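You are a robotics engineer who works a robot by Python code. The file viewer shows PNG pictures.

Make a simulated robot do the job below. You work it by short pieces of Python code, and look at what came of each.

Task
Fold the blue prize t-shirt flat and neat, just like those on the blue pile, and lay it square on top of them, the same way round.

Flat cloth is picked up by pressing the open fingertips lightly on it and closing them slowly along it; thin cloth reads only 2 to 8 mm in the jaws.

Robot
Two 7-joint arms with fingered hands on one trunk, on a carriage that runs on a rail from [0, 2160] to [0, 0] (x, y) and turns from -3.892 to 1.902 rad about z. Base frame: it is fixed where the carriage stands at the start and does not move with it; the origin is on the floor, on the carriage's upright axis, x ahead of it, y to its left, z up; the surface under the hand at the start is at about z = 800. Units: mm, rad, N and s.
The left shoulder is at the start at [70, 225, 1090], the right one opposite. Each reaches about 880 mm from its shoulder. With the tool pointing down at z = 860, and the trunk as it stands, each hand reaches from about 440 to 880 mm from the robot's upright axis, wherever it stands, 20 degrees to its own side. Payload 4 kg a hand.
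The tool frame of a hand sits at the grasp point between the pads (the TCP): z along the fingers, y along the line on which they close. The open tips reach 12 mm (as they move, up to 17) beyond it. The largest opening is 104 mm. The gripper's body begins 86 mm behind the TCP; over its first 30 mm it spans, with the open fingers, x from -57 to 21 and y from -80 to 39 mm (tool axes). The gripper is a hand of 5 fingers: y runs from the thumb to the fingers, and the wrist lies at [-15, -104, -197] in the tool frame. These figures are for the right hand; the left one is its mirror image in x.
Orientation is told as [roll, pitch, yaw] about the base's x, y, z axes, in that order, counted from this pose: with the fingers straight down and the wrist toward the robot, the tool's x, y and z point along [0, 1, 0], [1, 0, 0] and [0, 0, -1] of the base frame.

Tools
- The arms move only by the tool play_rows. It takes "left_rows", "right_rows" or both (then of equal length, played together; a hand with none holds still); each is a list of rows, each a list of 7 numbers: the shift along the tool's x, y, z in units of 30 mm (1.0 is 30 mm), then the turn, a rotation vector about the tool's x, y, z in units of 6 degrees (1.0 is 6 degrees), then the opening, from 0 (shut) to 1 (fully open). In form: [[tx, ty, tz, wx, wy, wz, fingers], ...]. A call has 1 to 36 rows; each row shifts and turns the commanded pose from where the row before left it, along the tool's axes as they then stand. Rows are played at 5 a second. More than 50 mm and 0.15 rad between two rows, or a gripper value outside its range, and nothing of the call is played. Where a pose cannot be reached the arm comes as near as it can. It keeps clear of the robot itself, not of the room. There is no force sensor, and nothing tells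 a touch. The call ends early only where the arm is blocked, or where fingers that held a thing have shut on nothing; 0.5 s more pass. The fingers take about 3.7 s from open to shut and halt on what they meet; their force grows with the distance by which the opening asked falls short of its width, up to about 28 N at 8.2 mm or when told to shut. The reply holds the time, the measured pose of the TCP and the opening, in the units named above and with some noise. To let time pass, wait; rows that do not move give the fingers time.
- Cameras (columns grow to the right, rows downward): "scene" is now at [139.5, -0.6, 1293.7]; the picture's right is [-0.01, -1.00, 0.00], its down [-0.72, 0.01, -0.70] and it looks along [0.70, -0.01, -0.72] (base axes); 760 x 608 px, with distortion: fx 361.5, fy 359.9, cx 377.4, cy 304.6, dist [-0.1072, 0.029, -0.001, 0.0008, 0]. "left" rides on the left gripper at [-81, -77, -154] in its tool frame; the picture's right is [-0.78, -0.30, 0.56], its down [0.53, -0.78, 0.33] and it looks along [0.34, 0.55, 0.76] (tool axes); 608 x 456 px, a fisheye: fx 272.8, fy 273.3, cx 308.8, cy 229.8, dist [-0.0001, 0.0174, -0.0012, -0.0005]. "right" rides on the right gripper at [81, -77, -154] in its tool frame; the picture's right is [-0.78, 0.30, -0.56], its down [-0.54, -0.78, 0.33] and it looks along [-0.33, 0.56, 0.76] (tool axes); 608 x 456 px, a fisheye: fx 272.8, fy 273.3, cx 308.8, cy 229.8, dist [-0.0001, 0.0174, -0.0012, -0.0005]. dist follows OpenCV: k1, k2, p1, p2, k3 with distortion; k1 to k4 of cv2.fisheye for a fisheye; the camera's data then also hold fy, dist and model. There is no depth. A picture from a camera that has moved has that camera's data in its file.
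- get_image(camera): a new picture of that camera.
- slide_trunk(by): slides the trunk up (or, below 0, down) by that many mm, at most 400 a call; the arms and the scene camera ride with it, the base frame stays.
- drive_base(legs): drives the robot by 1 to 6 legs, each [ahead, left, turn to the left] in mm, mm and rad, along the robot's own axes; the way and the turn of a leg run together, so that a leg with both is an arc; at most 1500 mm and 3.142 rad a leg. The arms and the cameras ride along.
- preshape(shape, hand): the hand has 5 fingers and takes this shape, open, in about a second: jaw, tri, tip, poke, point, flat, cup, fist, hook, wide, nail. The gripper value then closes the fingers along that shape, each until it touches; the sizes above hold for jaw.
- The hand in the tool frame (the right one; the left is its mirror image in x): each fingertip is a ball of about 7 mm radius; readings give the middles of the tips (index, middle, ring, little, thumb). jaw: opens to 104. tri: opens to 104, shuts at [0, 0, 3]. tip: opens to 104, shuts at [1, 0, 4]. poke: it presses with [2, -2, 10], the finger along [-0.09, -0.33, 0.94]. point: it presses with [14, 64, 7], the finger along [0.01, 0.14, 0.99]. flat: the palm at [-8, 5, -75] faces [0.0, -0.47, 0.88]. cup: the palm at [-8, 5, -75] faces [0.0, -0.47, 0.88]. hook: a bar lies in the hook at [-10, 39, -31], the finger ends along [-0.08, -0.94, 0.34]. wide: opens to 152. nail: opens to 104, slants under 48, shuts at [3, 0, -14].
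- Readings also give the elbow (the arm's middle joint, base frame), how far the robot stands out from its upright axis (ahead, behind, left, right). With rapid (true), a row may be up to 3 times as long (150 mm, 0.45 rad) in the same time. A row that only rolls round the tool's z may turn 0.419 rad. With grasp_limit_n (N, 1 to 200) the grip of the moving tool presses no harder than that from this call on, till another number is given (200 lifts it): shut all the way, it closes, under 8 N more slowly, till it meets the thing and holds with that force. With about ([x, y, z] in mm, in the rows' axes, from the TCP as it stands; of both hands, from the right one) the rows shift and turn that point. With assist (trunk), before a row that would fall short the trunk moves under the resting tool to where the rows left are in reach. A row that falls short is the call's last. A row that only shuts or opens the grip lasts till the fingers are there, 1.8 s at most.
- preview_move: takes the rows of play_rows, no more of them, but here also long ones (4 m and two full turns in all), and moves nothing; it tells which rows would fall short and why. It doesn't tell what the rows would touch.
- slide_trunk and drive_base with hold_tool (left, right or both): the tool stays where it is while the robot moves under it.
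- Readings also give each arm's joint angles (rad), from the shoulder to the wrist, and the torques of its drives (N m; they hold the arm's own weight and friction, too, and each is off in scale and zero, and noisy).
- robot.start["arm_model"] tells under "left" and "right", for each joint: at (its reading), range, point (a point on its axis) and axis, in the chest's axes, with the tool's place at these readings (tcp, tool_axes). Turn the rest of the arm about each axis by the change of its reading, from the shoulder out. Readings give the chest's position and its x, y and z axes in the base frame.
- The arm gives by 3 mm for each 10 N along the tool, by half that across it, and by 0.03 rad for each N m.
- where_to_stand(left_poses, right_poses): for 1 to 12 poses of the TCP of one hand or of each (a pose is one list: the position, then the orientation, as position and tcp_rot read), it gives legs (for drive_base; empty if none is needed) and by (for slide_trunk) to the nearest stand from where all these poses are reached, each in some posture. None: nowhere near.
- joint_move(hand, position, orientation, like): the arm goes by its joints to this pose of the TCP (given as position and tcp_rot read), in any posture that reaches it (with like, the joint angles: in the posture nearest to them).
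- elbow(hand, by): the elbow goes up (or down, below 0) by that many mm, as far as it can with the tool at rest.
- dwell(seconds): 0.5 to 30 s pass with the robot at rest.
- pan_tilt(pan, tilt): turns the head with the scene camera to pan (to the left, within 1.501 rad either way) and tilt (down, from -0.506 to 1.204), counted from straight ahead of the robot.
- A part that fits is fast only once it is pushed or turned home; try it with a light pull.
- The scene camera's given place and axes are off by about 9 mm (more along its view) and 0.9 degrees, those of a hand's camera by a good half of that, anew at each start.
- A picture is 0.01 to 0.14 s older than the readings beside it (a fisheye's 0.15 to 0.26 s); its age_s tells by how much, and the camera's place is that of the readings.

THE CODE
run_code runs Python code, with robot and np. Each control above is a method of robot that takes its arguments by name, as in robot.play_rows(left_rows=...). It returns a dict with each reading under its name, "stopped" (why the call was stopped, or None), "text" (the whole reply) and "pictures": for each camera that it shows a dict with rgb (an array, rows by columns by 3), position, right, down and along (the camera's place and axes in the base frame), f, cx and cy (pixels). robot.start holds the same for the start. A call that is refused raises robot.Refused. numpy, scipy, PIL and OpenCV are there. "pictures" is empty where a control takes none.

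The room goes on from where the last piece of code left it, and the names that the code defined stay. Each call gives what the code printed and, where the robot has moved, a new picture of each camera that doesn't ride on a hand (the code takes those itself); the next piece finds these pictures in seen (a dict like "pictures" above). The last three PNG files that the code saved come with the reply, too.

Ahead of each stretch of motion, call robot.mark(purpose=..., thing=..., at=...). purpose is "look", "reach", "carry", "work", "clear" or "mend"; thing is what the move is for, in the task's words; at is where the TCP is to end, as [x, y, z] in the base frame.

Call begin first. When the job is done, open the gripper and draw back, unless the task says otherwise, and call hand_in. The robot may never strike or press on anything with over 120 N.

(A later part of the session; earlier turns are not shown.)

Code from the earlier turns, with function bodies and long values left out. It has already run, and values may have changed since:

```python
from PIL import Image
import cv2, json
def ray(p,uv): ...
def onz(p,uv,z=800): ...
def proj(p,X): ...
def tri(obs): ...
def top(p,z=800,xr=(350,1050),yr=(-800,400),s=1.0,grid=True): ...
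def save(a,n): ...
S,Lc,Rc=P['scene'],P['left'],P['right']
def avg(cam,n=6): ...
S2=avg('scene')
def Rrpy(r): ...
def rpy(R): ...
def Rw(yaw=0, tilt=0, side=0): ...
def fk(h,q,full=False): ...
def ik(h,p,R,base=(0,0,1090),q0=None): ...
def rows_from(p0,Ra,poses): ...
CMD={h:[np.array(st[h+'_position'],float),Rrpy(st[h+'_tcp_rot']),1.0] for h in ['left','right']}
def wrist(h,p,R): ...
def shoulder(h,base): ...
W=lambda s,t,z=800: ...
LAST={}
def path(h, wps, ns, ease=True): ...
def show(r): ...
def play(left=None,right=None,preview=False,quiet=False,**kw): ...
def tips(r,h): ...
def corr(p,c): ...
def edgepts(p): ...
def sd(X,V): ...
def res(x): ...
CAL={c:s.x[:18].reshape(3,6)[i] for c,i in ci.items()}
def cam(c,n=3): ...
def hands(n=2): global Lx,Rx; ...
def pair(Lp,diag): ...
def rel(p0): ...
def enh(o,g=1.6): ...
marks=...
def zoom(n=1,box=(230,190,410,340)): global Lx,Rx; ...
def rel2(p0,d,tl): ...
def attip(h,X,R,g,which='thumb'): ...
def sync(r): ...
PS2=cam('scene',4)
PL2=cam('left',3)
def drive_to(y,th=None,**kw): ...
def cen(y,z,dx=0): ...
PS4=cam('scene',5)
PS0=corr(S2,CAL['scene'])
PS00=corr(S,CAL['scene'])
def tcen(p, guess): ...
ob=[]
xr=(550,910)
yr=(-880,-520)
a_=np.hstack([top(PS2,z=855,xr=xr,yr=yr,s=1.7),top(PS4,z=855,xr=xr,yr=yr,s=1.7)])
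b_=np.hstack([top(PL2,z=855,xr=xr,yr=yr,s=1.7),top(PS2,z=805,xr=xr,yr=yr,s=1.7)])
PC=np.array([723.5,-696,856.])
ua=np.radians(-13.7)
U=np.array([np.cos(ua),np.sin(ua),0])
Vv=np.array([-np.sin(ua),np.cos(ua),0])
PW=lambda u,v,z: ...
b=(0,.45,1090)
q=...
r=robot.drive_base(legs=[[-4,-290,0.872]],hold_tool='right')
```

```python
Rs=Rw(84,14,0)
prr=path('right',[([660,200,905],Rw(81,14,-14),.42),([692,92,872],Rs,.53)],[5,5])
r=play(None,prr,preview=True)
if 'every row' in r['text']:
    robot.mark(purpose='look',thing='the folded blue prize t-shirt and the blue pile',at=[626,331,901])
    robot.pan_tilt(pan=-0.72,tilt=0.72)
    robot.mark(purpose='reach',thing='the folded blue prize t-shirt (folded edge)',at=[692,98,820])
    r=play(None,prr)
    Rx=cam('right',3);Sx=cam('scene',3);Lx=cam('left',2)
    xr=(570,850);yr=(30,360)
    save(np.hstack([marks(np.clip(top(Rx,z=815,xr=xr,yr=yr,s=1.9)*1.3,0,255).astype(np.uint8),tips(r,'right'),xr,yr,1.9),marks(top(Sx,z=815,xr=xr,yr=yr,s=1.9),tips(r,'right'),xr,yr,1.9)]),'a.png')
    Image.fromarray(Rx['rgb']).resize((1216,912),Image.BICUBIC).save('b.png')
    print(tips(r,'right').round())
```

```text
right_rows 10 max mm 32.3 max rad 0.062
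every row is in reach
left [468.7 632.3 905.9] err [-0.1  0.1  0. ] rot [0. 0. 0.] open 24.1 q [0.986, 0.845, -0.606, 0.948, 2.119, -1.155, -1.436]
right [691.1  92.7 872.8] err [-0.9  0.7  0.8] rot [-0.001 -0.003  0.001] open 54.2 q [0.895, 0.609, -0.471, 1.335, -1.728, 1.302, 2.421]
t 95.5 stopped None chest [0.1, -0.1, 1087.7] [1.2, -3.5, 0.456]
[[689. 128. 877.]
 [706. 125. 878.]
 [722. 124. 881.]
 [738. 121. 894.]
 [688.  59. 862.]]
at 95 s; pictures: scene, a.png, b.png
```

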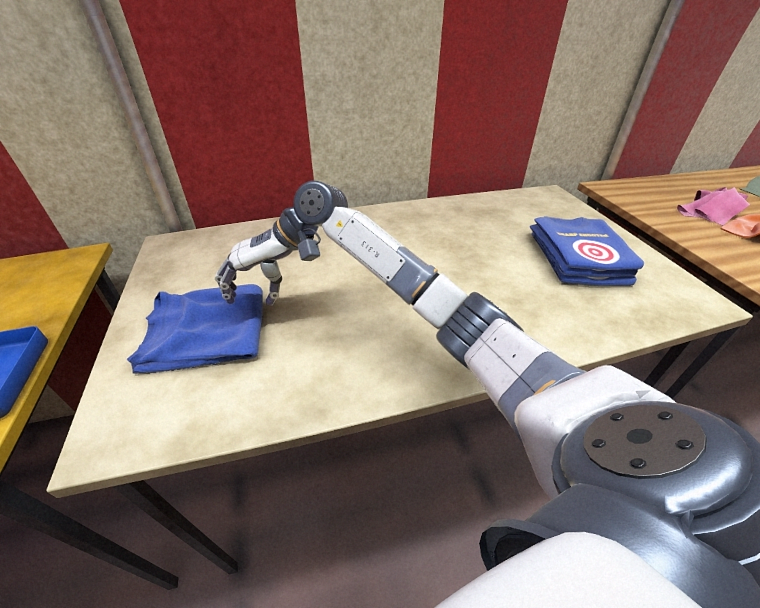

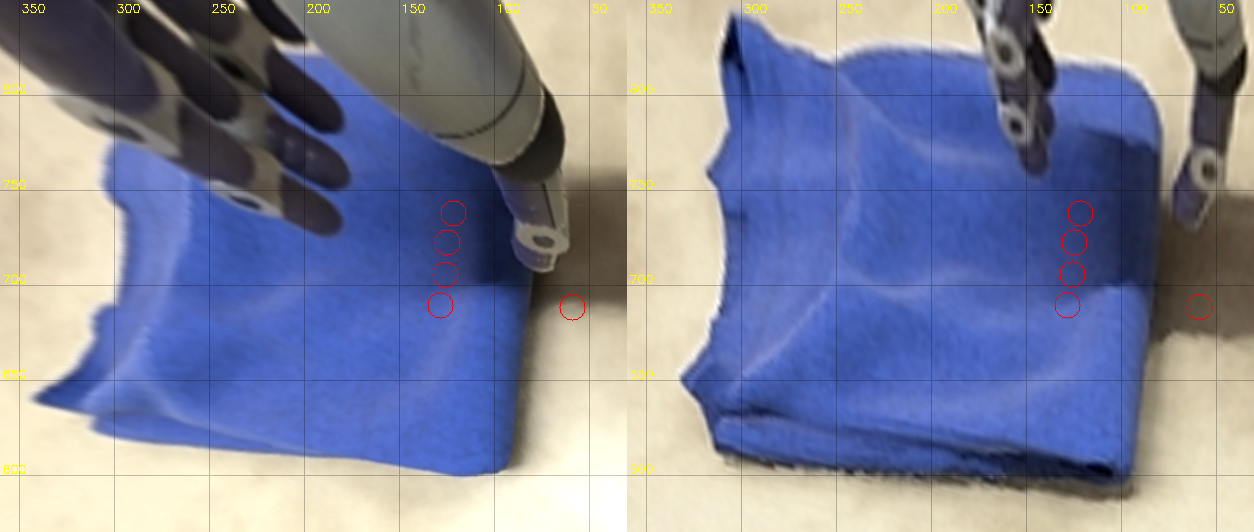

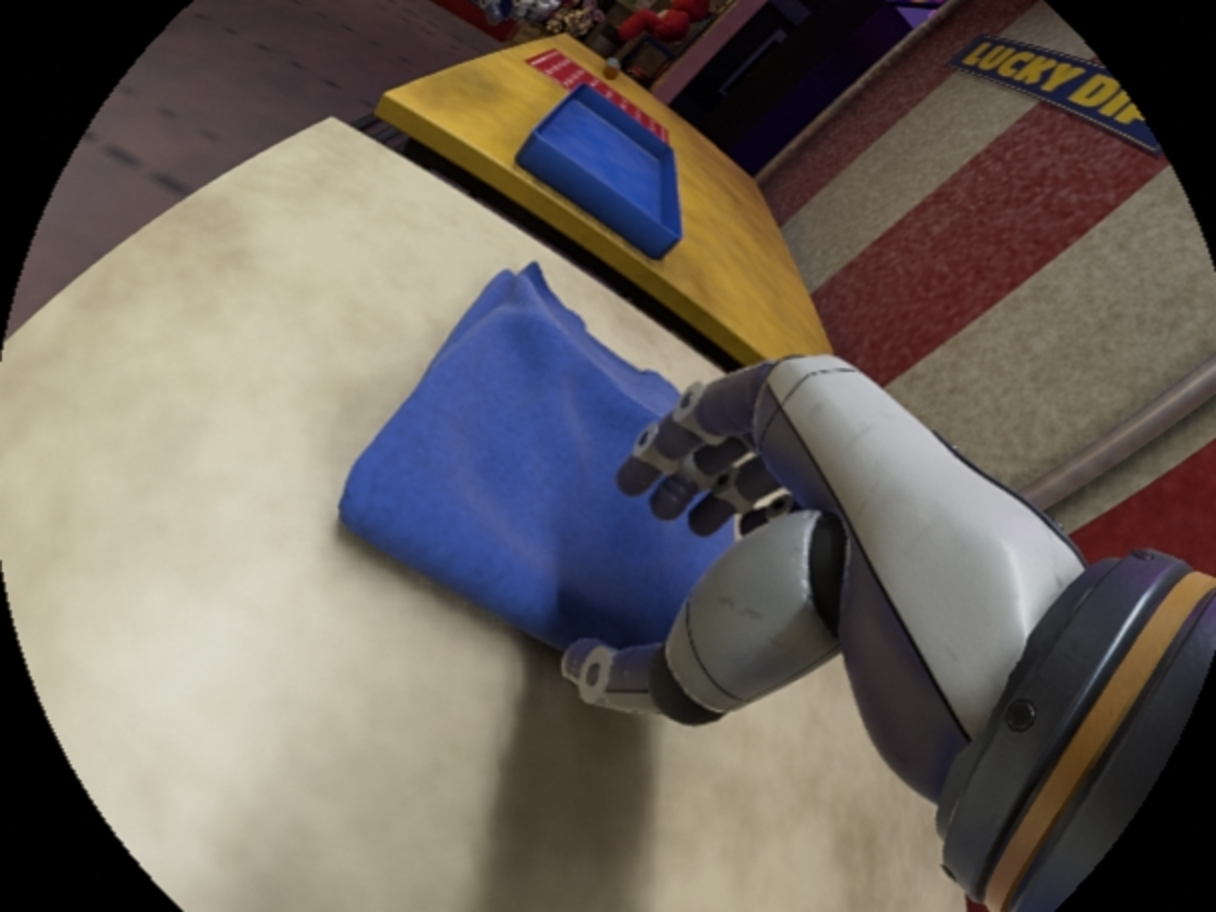

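```python
p0=np.array([697,102,818.])
robot.mark(purpose='reach',thing='the folded blue prize t-shirt (folded edge)',at=[697,120,818])
prr=path('right',[(p0+[0,0,22],Rs,.53),(p0,Rs,.53)],[2,2],ease=False)
r=play(None,prr)
print(tips(r,'right').round(1))
prr=path('right',[(p0+[1,9,.3],Rw(84,19),.35),(p0+[2,18,0],Rw(84,30),.15),(p0+[2,19,0],Rw(84,31),0)],[4,5,4],ease=False)
r=play(None,prr,grasp_limit_n=18)
print(r['right_fingertips'])
def rview(n=1):
    global Rx,Sx
    Rx=cam('right',n);Sx=cam('scene',n)
    save(np.clip(np.array(Image.fromarray(Rx['rgb']).resize((1216,912),Image.BICUBIC))*1.3,0,255).astype(np.uint8),'b.png')
def scrop(X,w=90,name='a.png'):
    u,v=proj(Sx,X)[0];Image.fromarray(Sx['rgb']).crop((int(u-w),int(v-w*.75),int(u+w),int(v+w*.75))).resize((1080,810),Image.BICUBIC).save(name)
rview(2);scrop([700,170,820])
```

```text
left [468.  632.2 906.4] err [-0.8  0.   0.5] rot [ 0.001 -0.001  0.001] open 24.1 q [0.984, 0.845, -0.606, 0.948, 2.119, -1.155, -1.436]
right [695.8 102.7 820.7] err [-1.2  0.7  2.7] rot [-0.001 -0.005  0.001] open 54.2 q [0.843, 0.569, -0.492, 1.257, -1.74, 1.222, 2.33]
t 96.6 stopped None chest [-0.7, -0.3, 1087.9] [1.2, -3.5, 0.456]
[[693.7 138.1 825.1]
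 [710.4 135.3 825.6]
 [726.9 134.2 828.8]
 [742.3 131.2 841.5]
 [692.5  69.9 809.3]]
left [468.6 632.3 905.9] err [-0.2  0.1  0. ] rot [0. 0. 0.] open 24.1 q [0.984, 0.845, -0.606, 0.948, 2.119, -1.155, -1.436]
right [697.9 121.4 818.4] err [-1.1  0.4  0.4] rot [-0.    -0.003  0.   ] open 7.0 q [0.709, 0.517, -0.339, 1.227, -1.545, 1.087, 2.096]
t 99.7 stopped None chest [-0.0, -0.2, 1087.7] [1.2, -3.5, 0.456]
[[7.5, 10.9, 3.9], [-11.0, 9.9, 4.5], [-27.8, 6.8, 0.8], [-43.0, 9.0, -11.1], [0.9, -3.8, 0.4]]
at 100 s; pictures: scene, b.png, a.png
```

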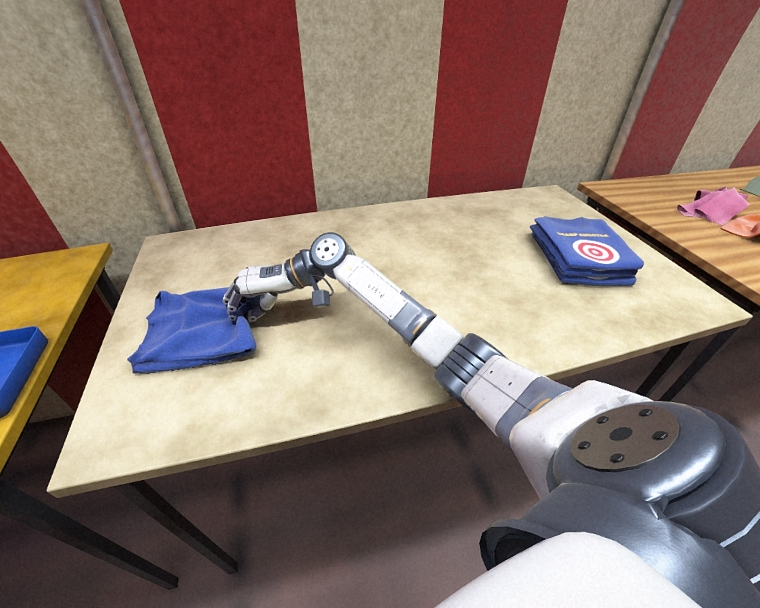

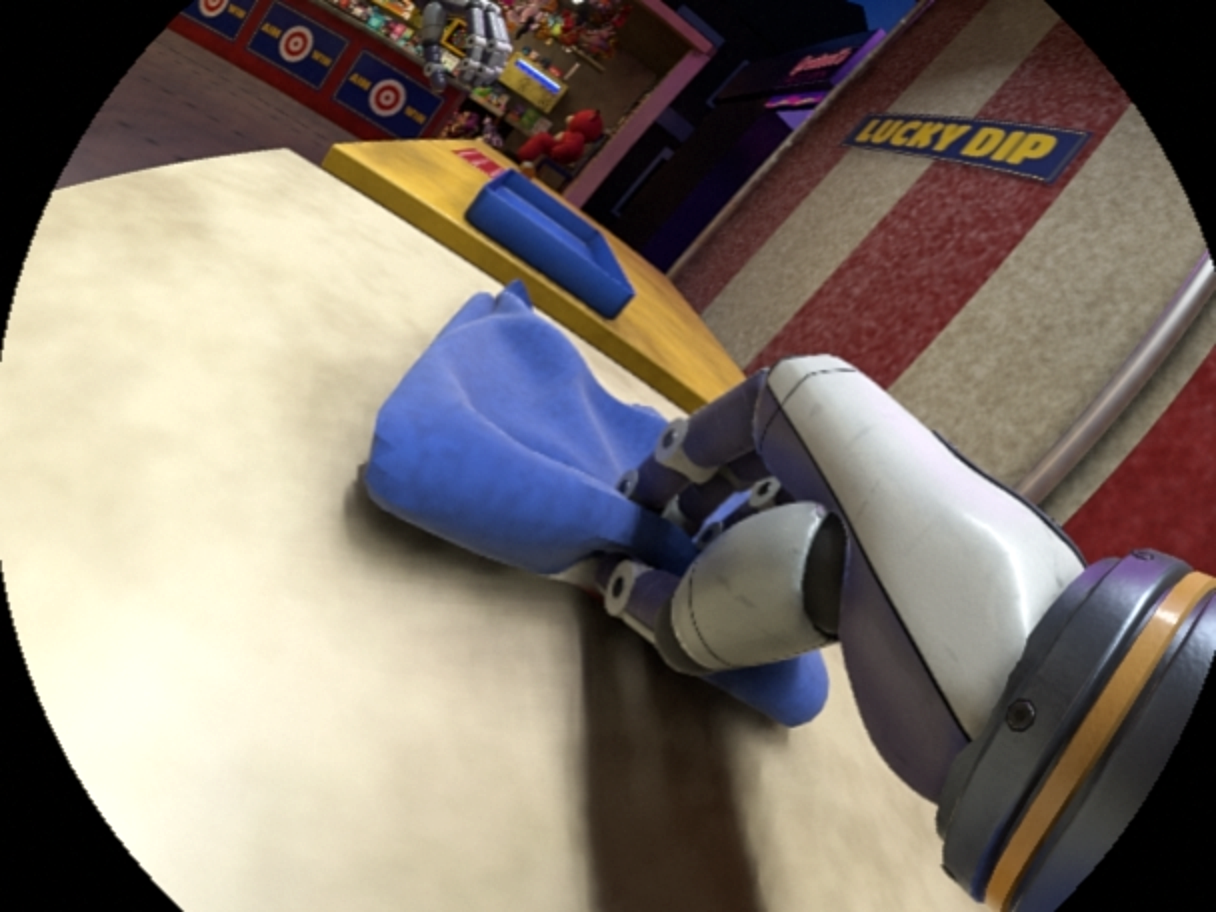

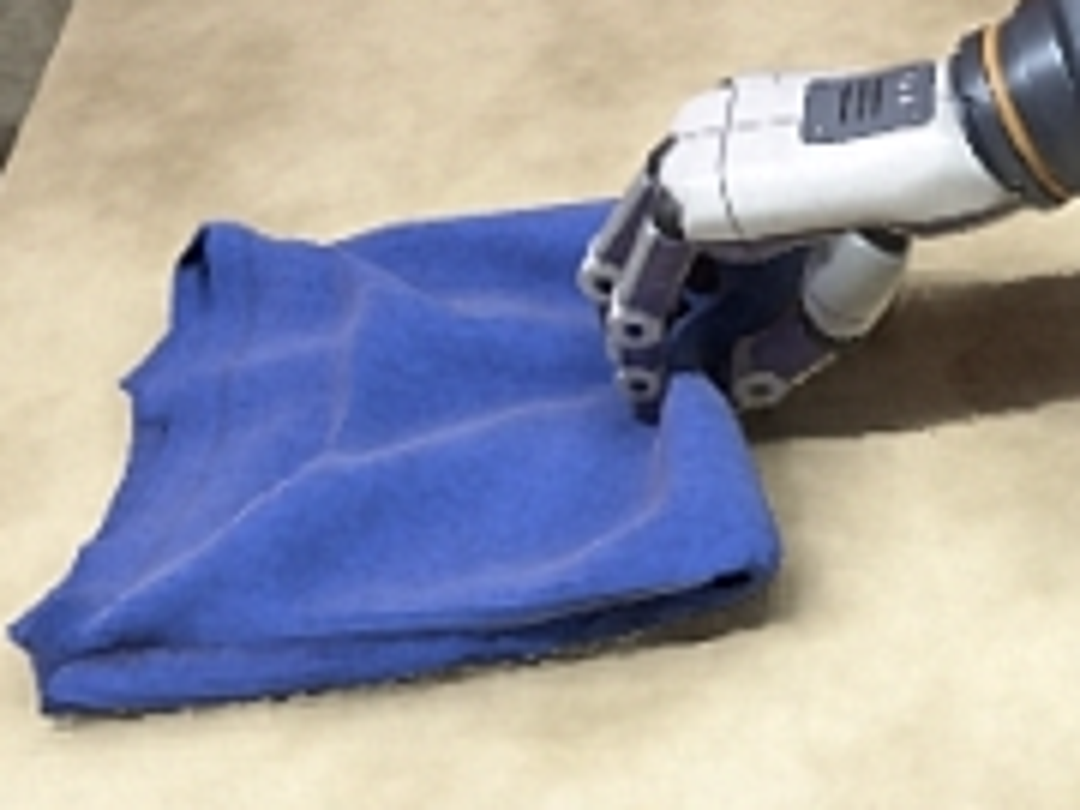

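```python
prr=path('right',[([701,135,890],Rw(84,24),0),([702,145,990],Rw(85,10),0),([698,110,1085],Rw(90,-6),0)],[4,4,4])
r=play(None,prr,preview=True)
if 'every row' in r['text']:
    robot.mark(purpose='carry',thing='the folded blue prize t-shirt',at=[float(v) for v in PW(-88,0,880)])
    r=play(None,prr)
    rview(1);Lx=cam('left',1);scrop([700,110,970],120)
    Image.fromarray(Lx['rgb']).resize((1216,912),Image.BICUBIC).save('c.png')
```

```text
right_rows 12 max mm 30.2 max rad 0.084
every row is in reach
left [468.9 632.2 905.7] err [ 0.1  0.  -0.2] rot [0. 0. 0.] open 24.1 q [0.986, 0.845, -0.606, 0.949, 2.117, -1.157, -1.436]
right [ 697.1  110.8 1084.9] err [-0.9  0.8 -0.1] rot [-0.003  0.    -0.004] open 4.3 q [1.614, 0.377, -0.733, 0.827, -1.794, 1.799, 2.459]
t 105.8 stopped None chest [0.4, -0.2, 1087.3] [1.2, -3.5, 0.456]
at 107 s; pictures: scene, b.png, a.png, c.png
```

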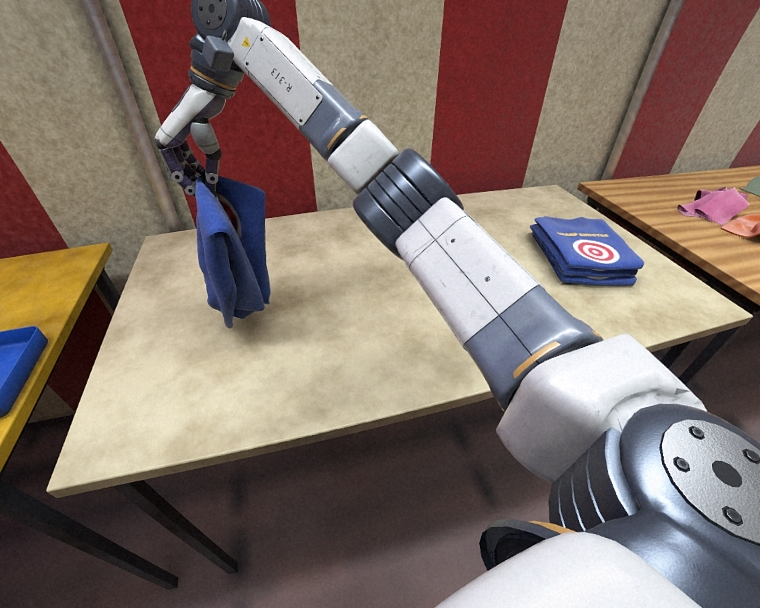

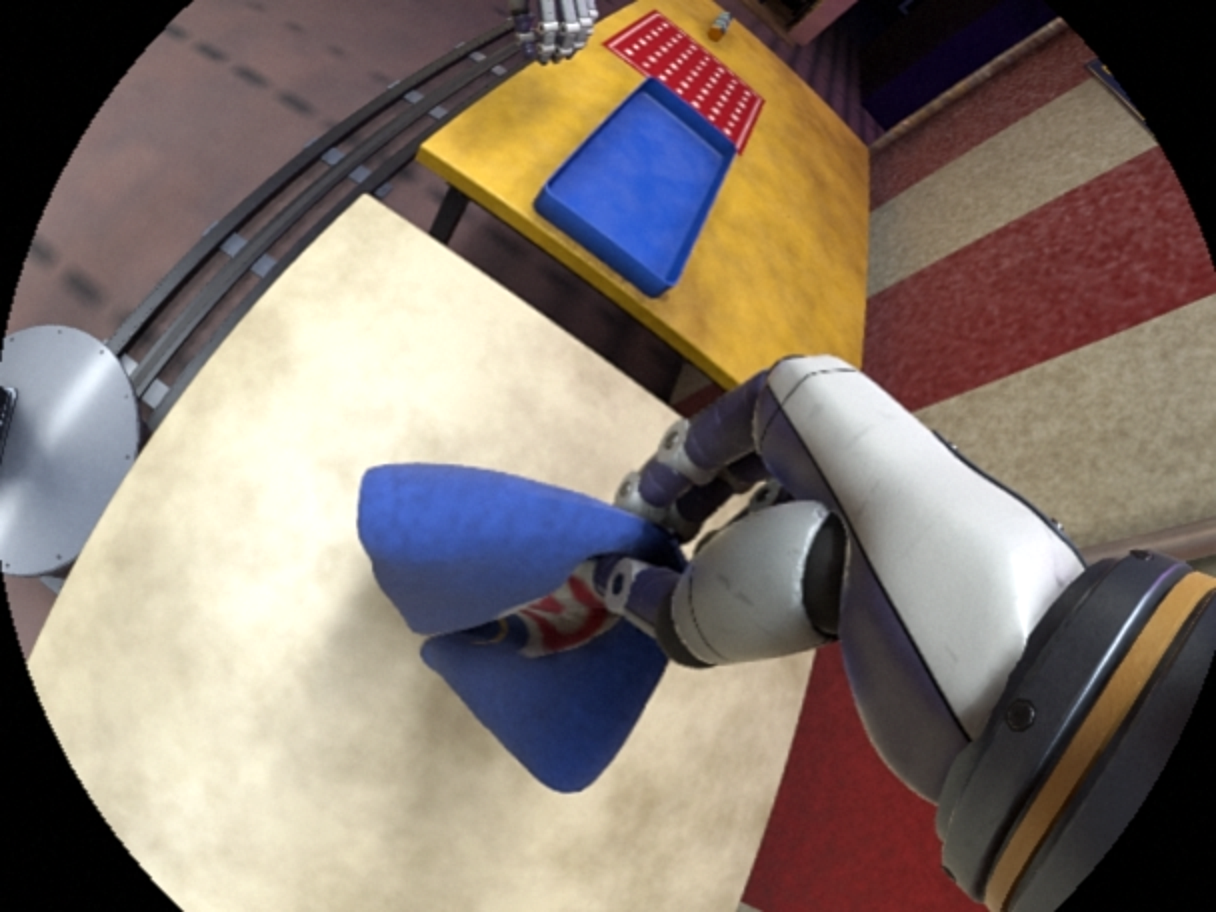

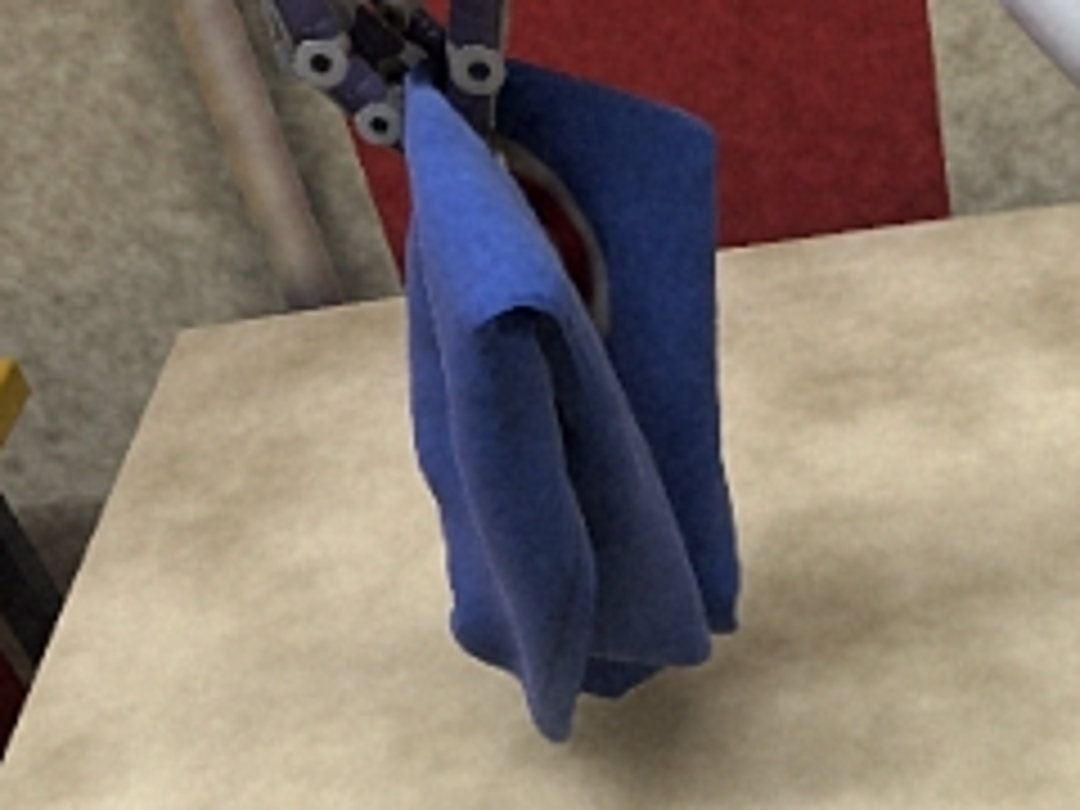

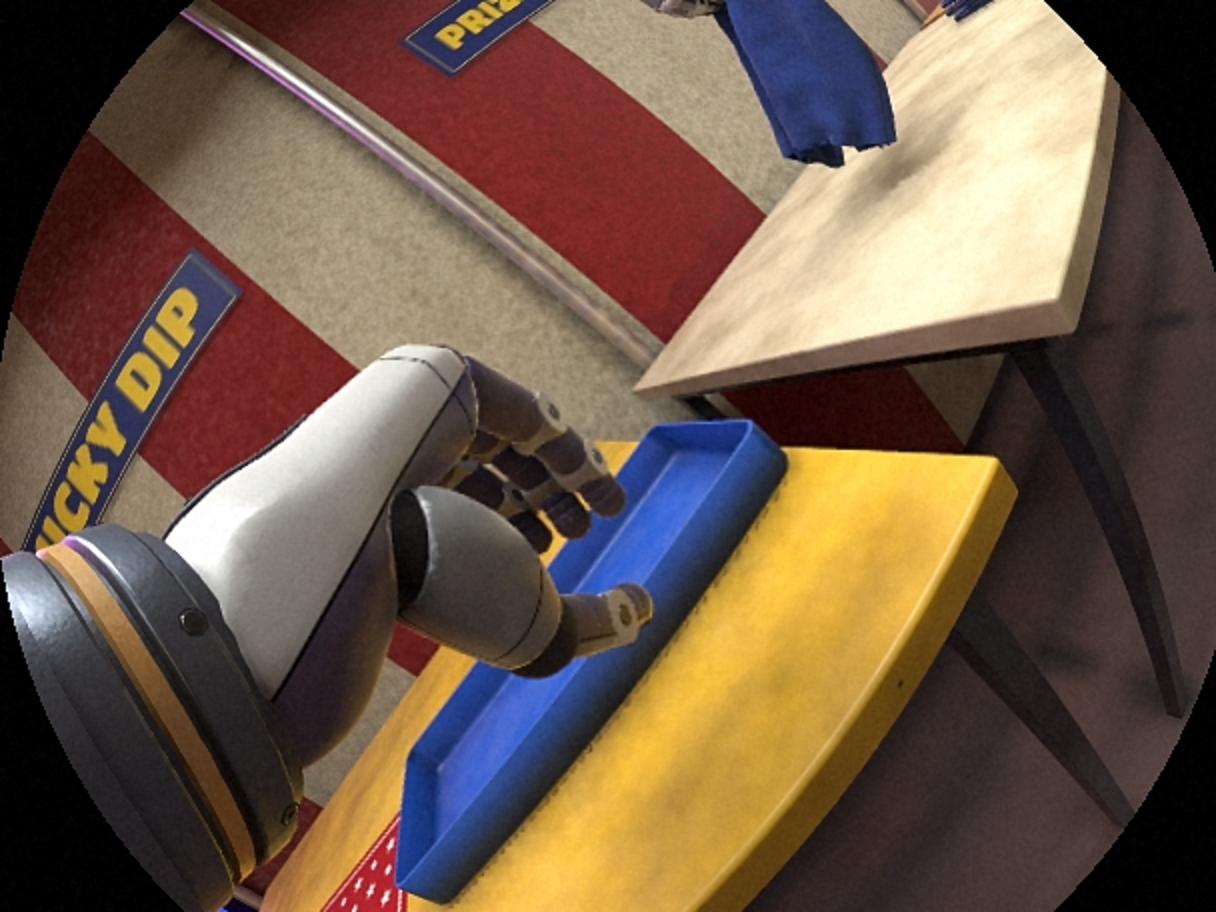

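```python
prr=path('right',[([705,-20,1100],Rw(108,-20),0),([715,-220,1112],Rw(138,-48),0),([725,-450,1122],Rw(160,-72),0)],[6,7,7])
r=play(None,prr,preview=True)
if 'every row' in r['text']:
    r=play(None,prr)
    print(r['right_fingertips'])
    rview(1);scrop([735,-450,1010],120)
```

```text
right_rows 20 max mm 36.7 max rad 0.11
every row is in reach
left [468.8 632.2 905.8] err [ 0.   0.  -0.1] rot [0. 0. 0.] open 24.1 q [0.986, 0.845, -0.606, 0.949, 2.119, -1.157, -1.435]
right [ 723.5 -449.7 1122.5] err [-1.5  0.3  0.5] rot [-0.     0.002 -0.005] open 4.1 q [2.327, 1.541, -1.735, 1.499, -2.0, 1.682, 0.609]
t 111.9 stopped None chest [0.2, -0.3, 1087.2] [1.2, -3.5, 0.456]
[[5.7, 10.9, 4.6], [-10.8, 8.0, 3.6], [-28.1, 3.8, 0.1], [-43.1, 5.7, -12.3], [1.4, -4.0, 0.8]]
at 112 s; pictures: scene, b.png, a.png
```

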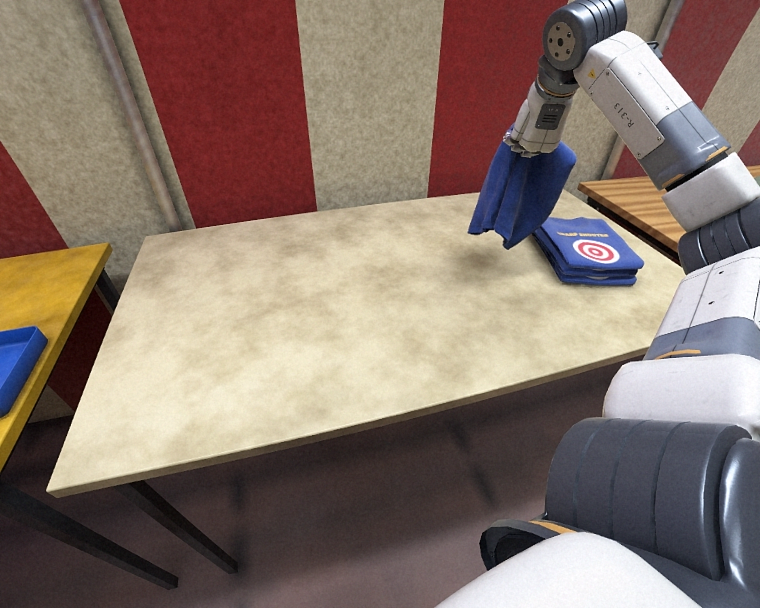

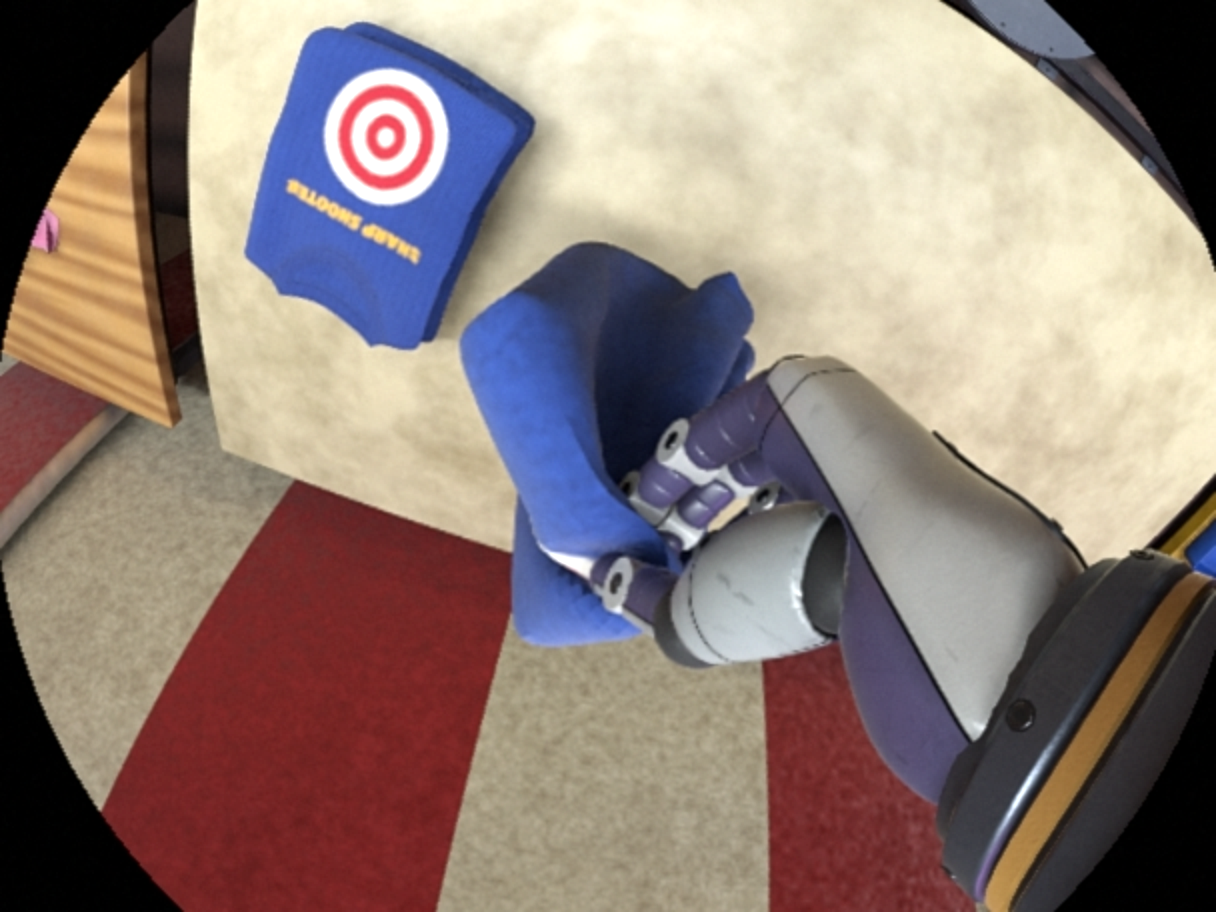

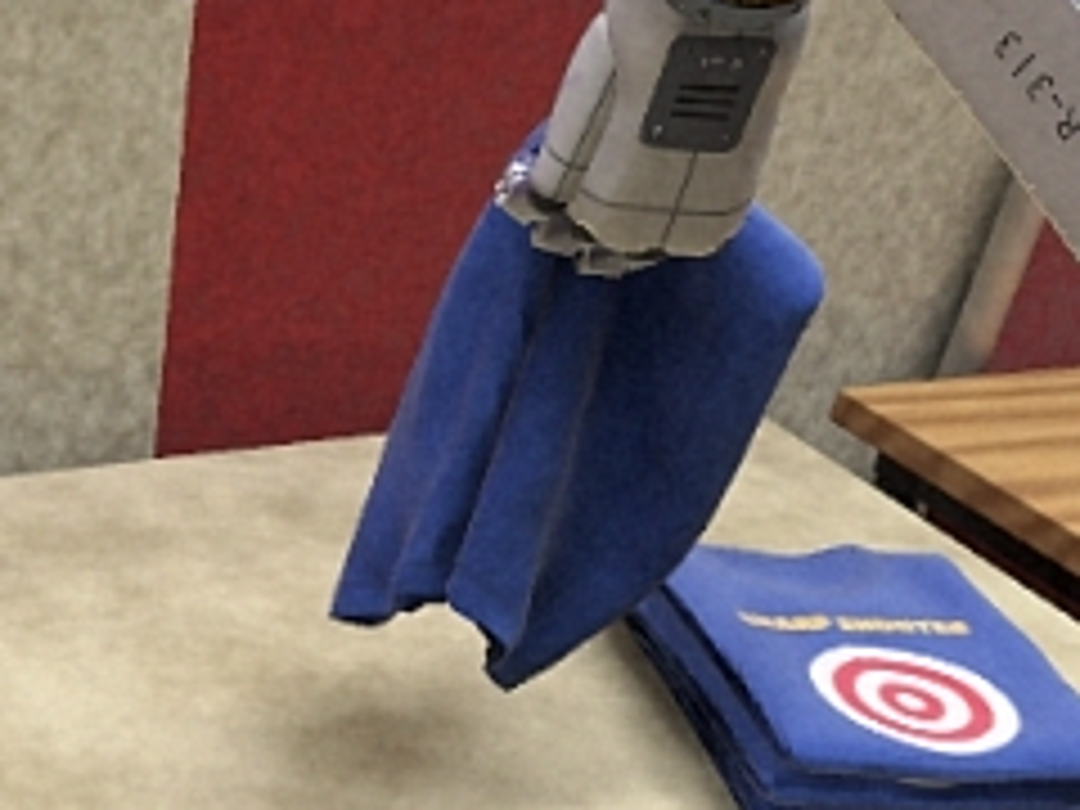

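```python
Rx=cam('right',2);Sx=cam('scene',3);RP=Rx
u0,v0=proj(Sx,[735,-450,1010])[0];u0=int(u0-120);v0=int(v0-90)
sc=lambda a,b:(u0+a/4.5,v0+b/4.5);rc=lambda a,b:(a/2,b/2)
for n,a_,b_ in [('BR top',(820,285),(467,340)),('low tip',(508,688),(730,275))]:
    print(n,tri([(Sx,sc(*a_)),(Rx,rc(*b_))]))
print(tri([(Rx,tcen(Rx,[675,-680,857])[0]),(PS2,tcen(PS2,[675,-680,857])[0]),(PL2,tcen(PL2,[675,-680,857])[0])]))
o=top(Rx,z=855,xr=(550,910),yr=(-880,-520),s=2.6)
def outline(o,xr,yr,s,hu=110,hv=96):
    c=[PW(a,b,0) for a,b in [(hu,hv),(hu,-hv),(-hu,-hv),(-hu,hv)]]
    cv2.polylines(o,[np.array([[(yr[1]-q[1])*s,(xr[1]-q[0])*s] for q in c],np.int32)],True,(0,255,0),1);return o
save(outline(o,(550,910),(-880,-520),2.6),'c.png')
save(enh(np.array(Image.fromarray(Sx['rgb']).crop((450,110,600,260)).resize((1050,1050),Image.BICUBIC)),.8),'a.png')
save(np.clip(np.array(Image.fromarray(Rx['rgb']).crop((210,100,430,340)).resize((990,1080),Image.BICUBIC))*1.5,0,255).astype(np.uint8),'b.png')
print(Rx['position'])
```

```text
BR top (array([ 680.52930694, -525.06669772, 1083.74602937]), [5.184982476599192, 5.184982476599127])
low tip (array([ 679.44035645, -416.60814988,  907.53862918]), [9.762325287582923, 9.762325287582883])
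(array([ 674.8658482 , -678.22416964,  857.53700764]), [2.0582052570643037, 1.5134228748984633, 0.648261908983899])
[ 583.62469641 -483.25962152 1242.19603915]
at 115 s; pictures: c.png, a.png, b.png
```

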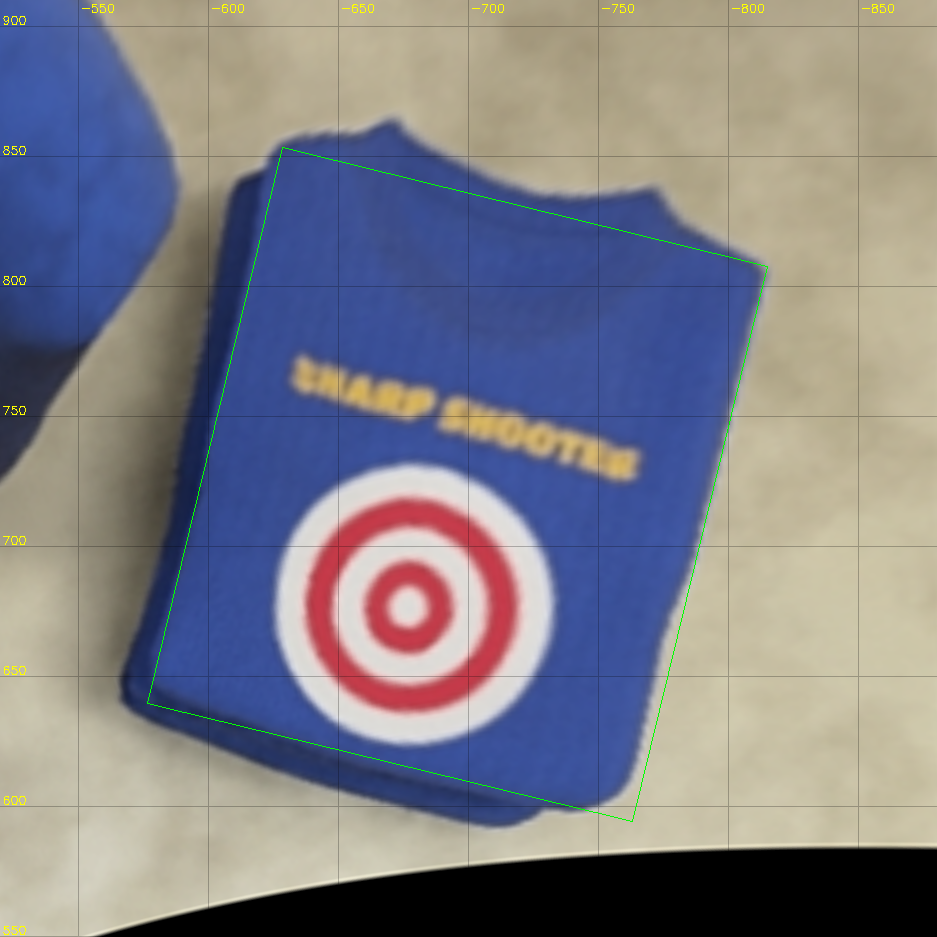

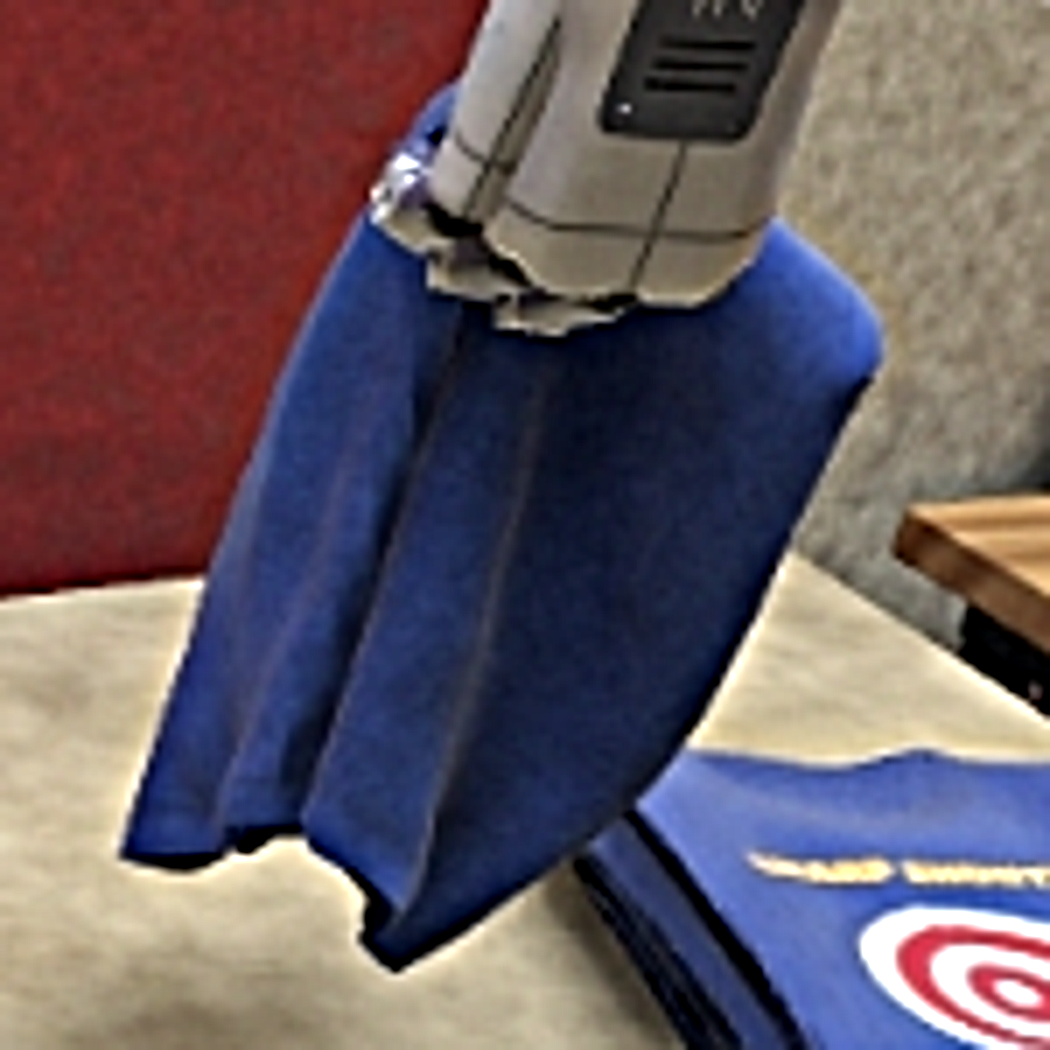

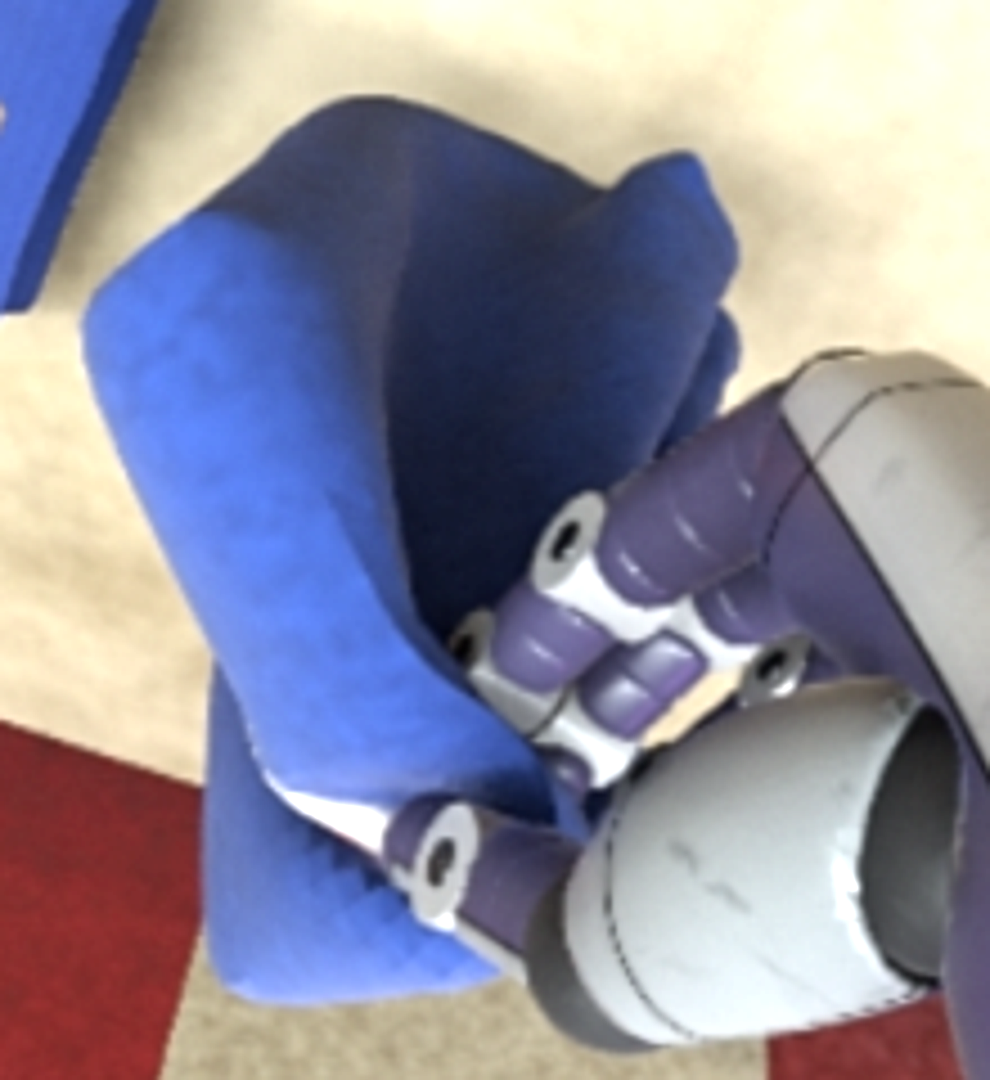

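```python
wps=[([700,-280,1105],Rw(140,-35),0),([680,-110,1085],Rw(112,14),0)]
prA=path('right',wps,[8,10])
sv=[CMD['right'][0].copy(),CMD['right'][1].copy(),CMD['right'][2]]
r=play(None,prA,preview=True)
for tl,x in [(-30,760),(-40,800),(-50,840)]:
    poses=prA[2::3]+[(np.array([(680+x)/2,-90,1075]),Rw(140,tl/2+5),0),(np.array([x,-70,1060]),Rw(168,tl),0),(np.array([x-110,-47,950]),Rw(168,tl-8),0),(np.array([x-235,-20,830]),Rw(168,-55),0)]
    r=robot.preview_move(right_rows=rows_from(*CMD['right'][:2],poses));print(tl,r['text'].split('\n')[0])
```

```text
right_rows 18 max mm 24.8 max rad 0.107
every row is in reach
-30 every row is in reach
-40 every row is in reach
-50 right hand would fall short: row 7, 8 (row 7: joint 6 at its end (1 is at the shoulder); short by 23.0 mm and 0.209 rad; another posture of the arm reaches the last pose; with assist the robot looks for a place from which the rows are in reach)
at 115 s; pictures: scene
```

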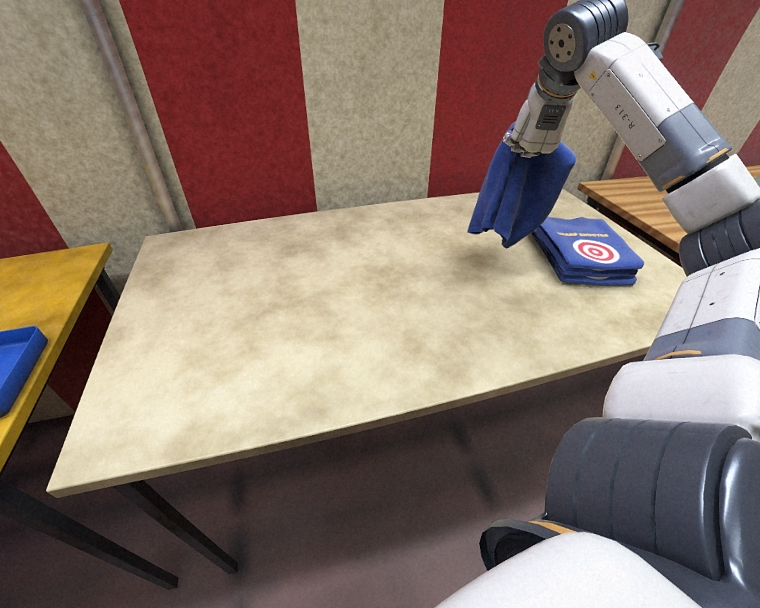

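```python
robot.mark(purpose='mend',thing='the folded blue prize t-shirt (hangs twisted)',at=[680,-110,1085])
r=play(None,prA)
print(r['right_fingertips'])
rview(1);scrop([690,-110,970],120)
```

```text
left [468.9 632.2 905.9] err [0.1 0.  0. ] rot [0. 0. 0.] open 24.1 q [0.984, 0.845, -0.606, 0.948, 2.119, -1.155, -1.438]
right [ 679.  -109.  1085.3] err [-1.   1.   0.3] rot [-0. -0.  0.] open 2.3 q [1.955, 0.972, -1.709, 0.885, -0.606, 1.763, 1.772]
t 119.4 stopped None chest [0.3, -0.3, 1088.1] [1.2, -3.5, 0.456]
[[6.1, 11.2, 4.9], [-11.4, 8.3, 3.9], [-28.0, 2.2, 0.4], [-42.3, 4.5, -11.3], [1.4, -4.0, 0.8]]
at 120 s; pictures: scene, b.png, a.png
```

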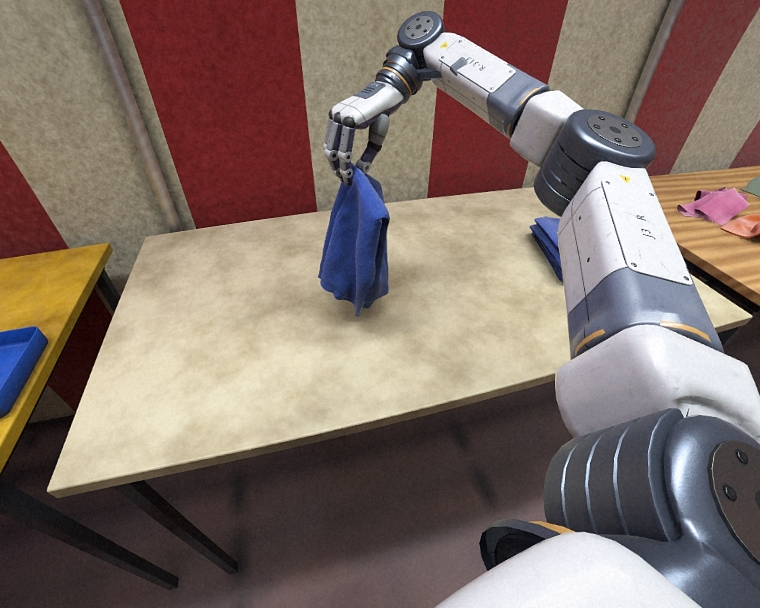

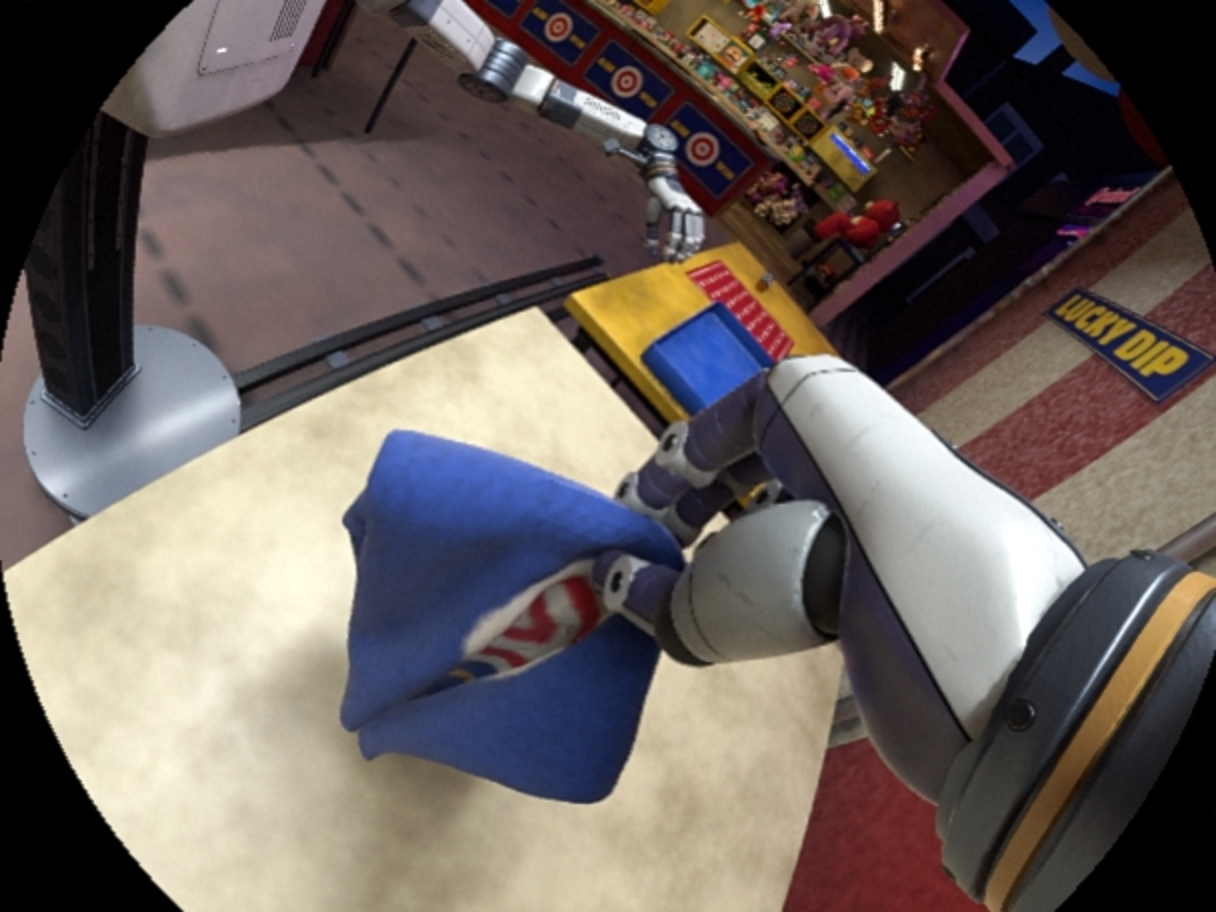

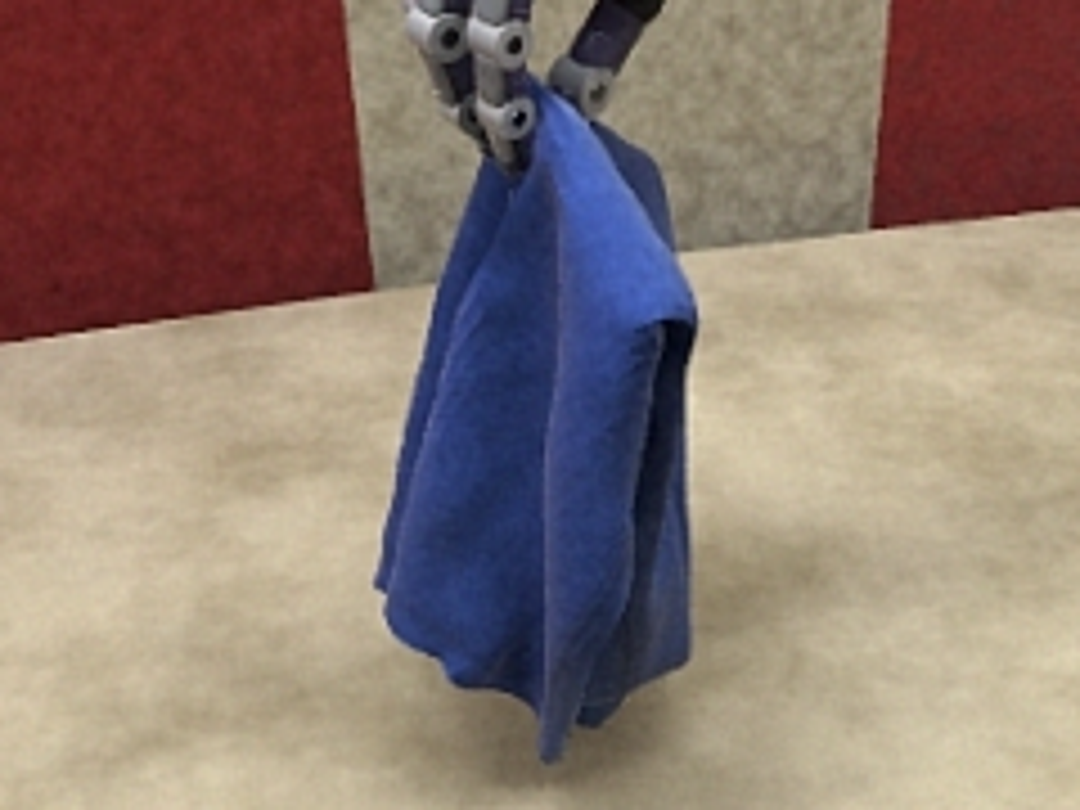

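```python
prr=path('right',[([730,-90,1072],Rw(140,-10),0),([778,-72,1058],Rw(166,-33),0)],[6,6])
r=play(None,prr,preview=True)
if 'every row' in r['text']:
    robot.mark(purpose='work',thing='the folded blue prize t-shirt (turn it print up on the table)',at=[540,-15,830])
    r=play(None,prr)
    rview(1);scrop([780,-72,940],120)
    Lx=cam('left',1);Image.fromarray(Lx['rgb']).resize((1216,912),Image.BICUBIC).save('c.png')
```

```text
right_rows 12 max mm 10.6 max rad 0.122
right hand would fall short: row 6 (row 6: joint 3, 6 at its end (1 is at the shoulder); short by 9.0 mm and 0.105 rad; another posture of the arm reaches the last pose; with assist the robot looks for a place from which the rows are in reach)
at 121 s; pictures: scene
```

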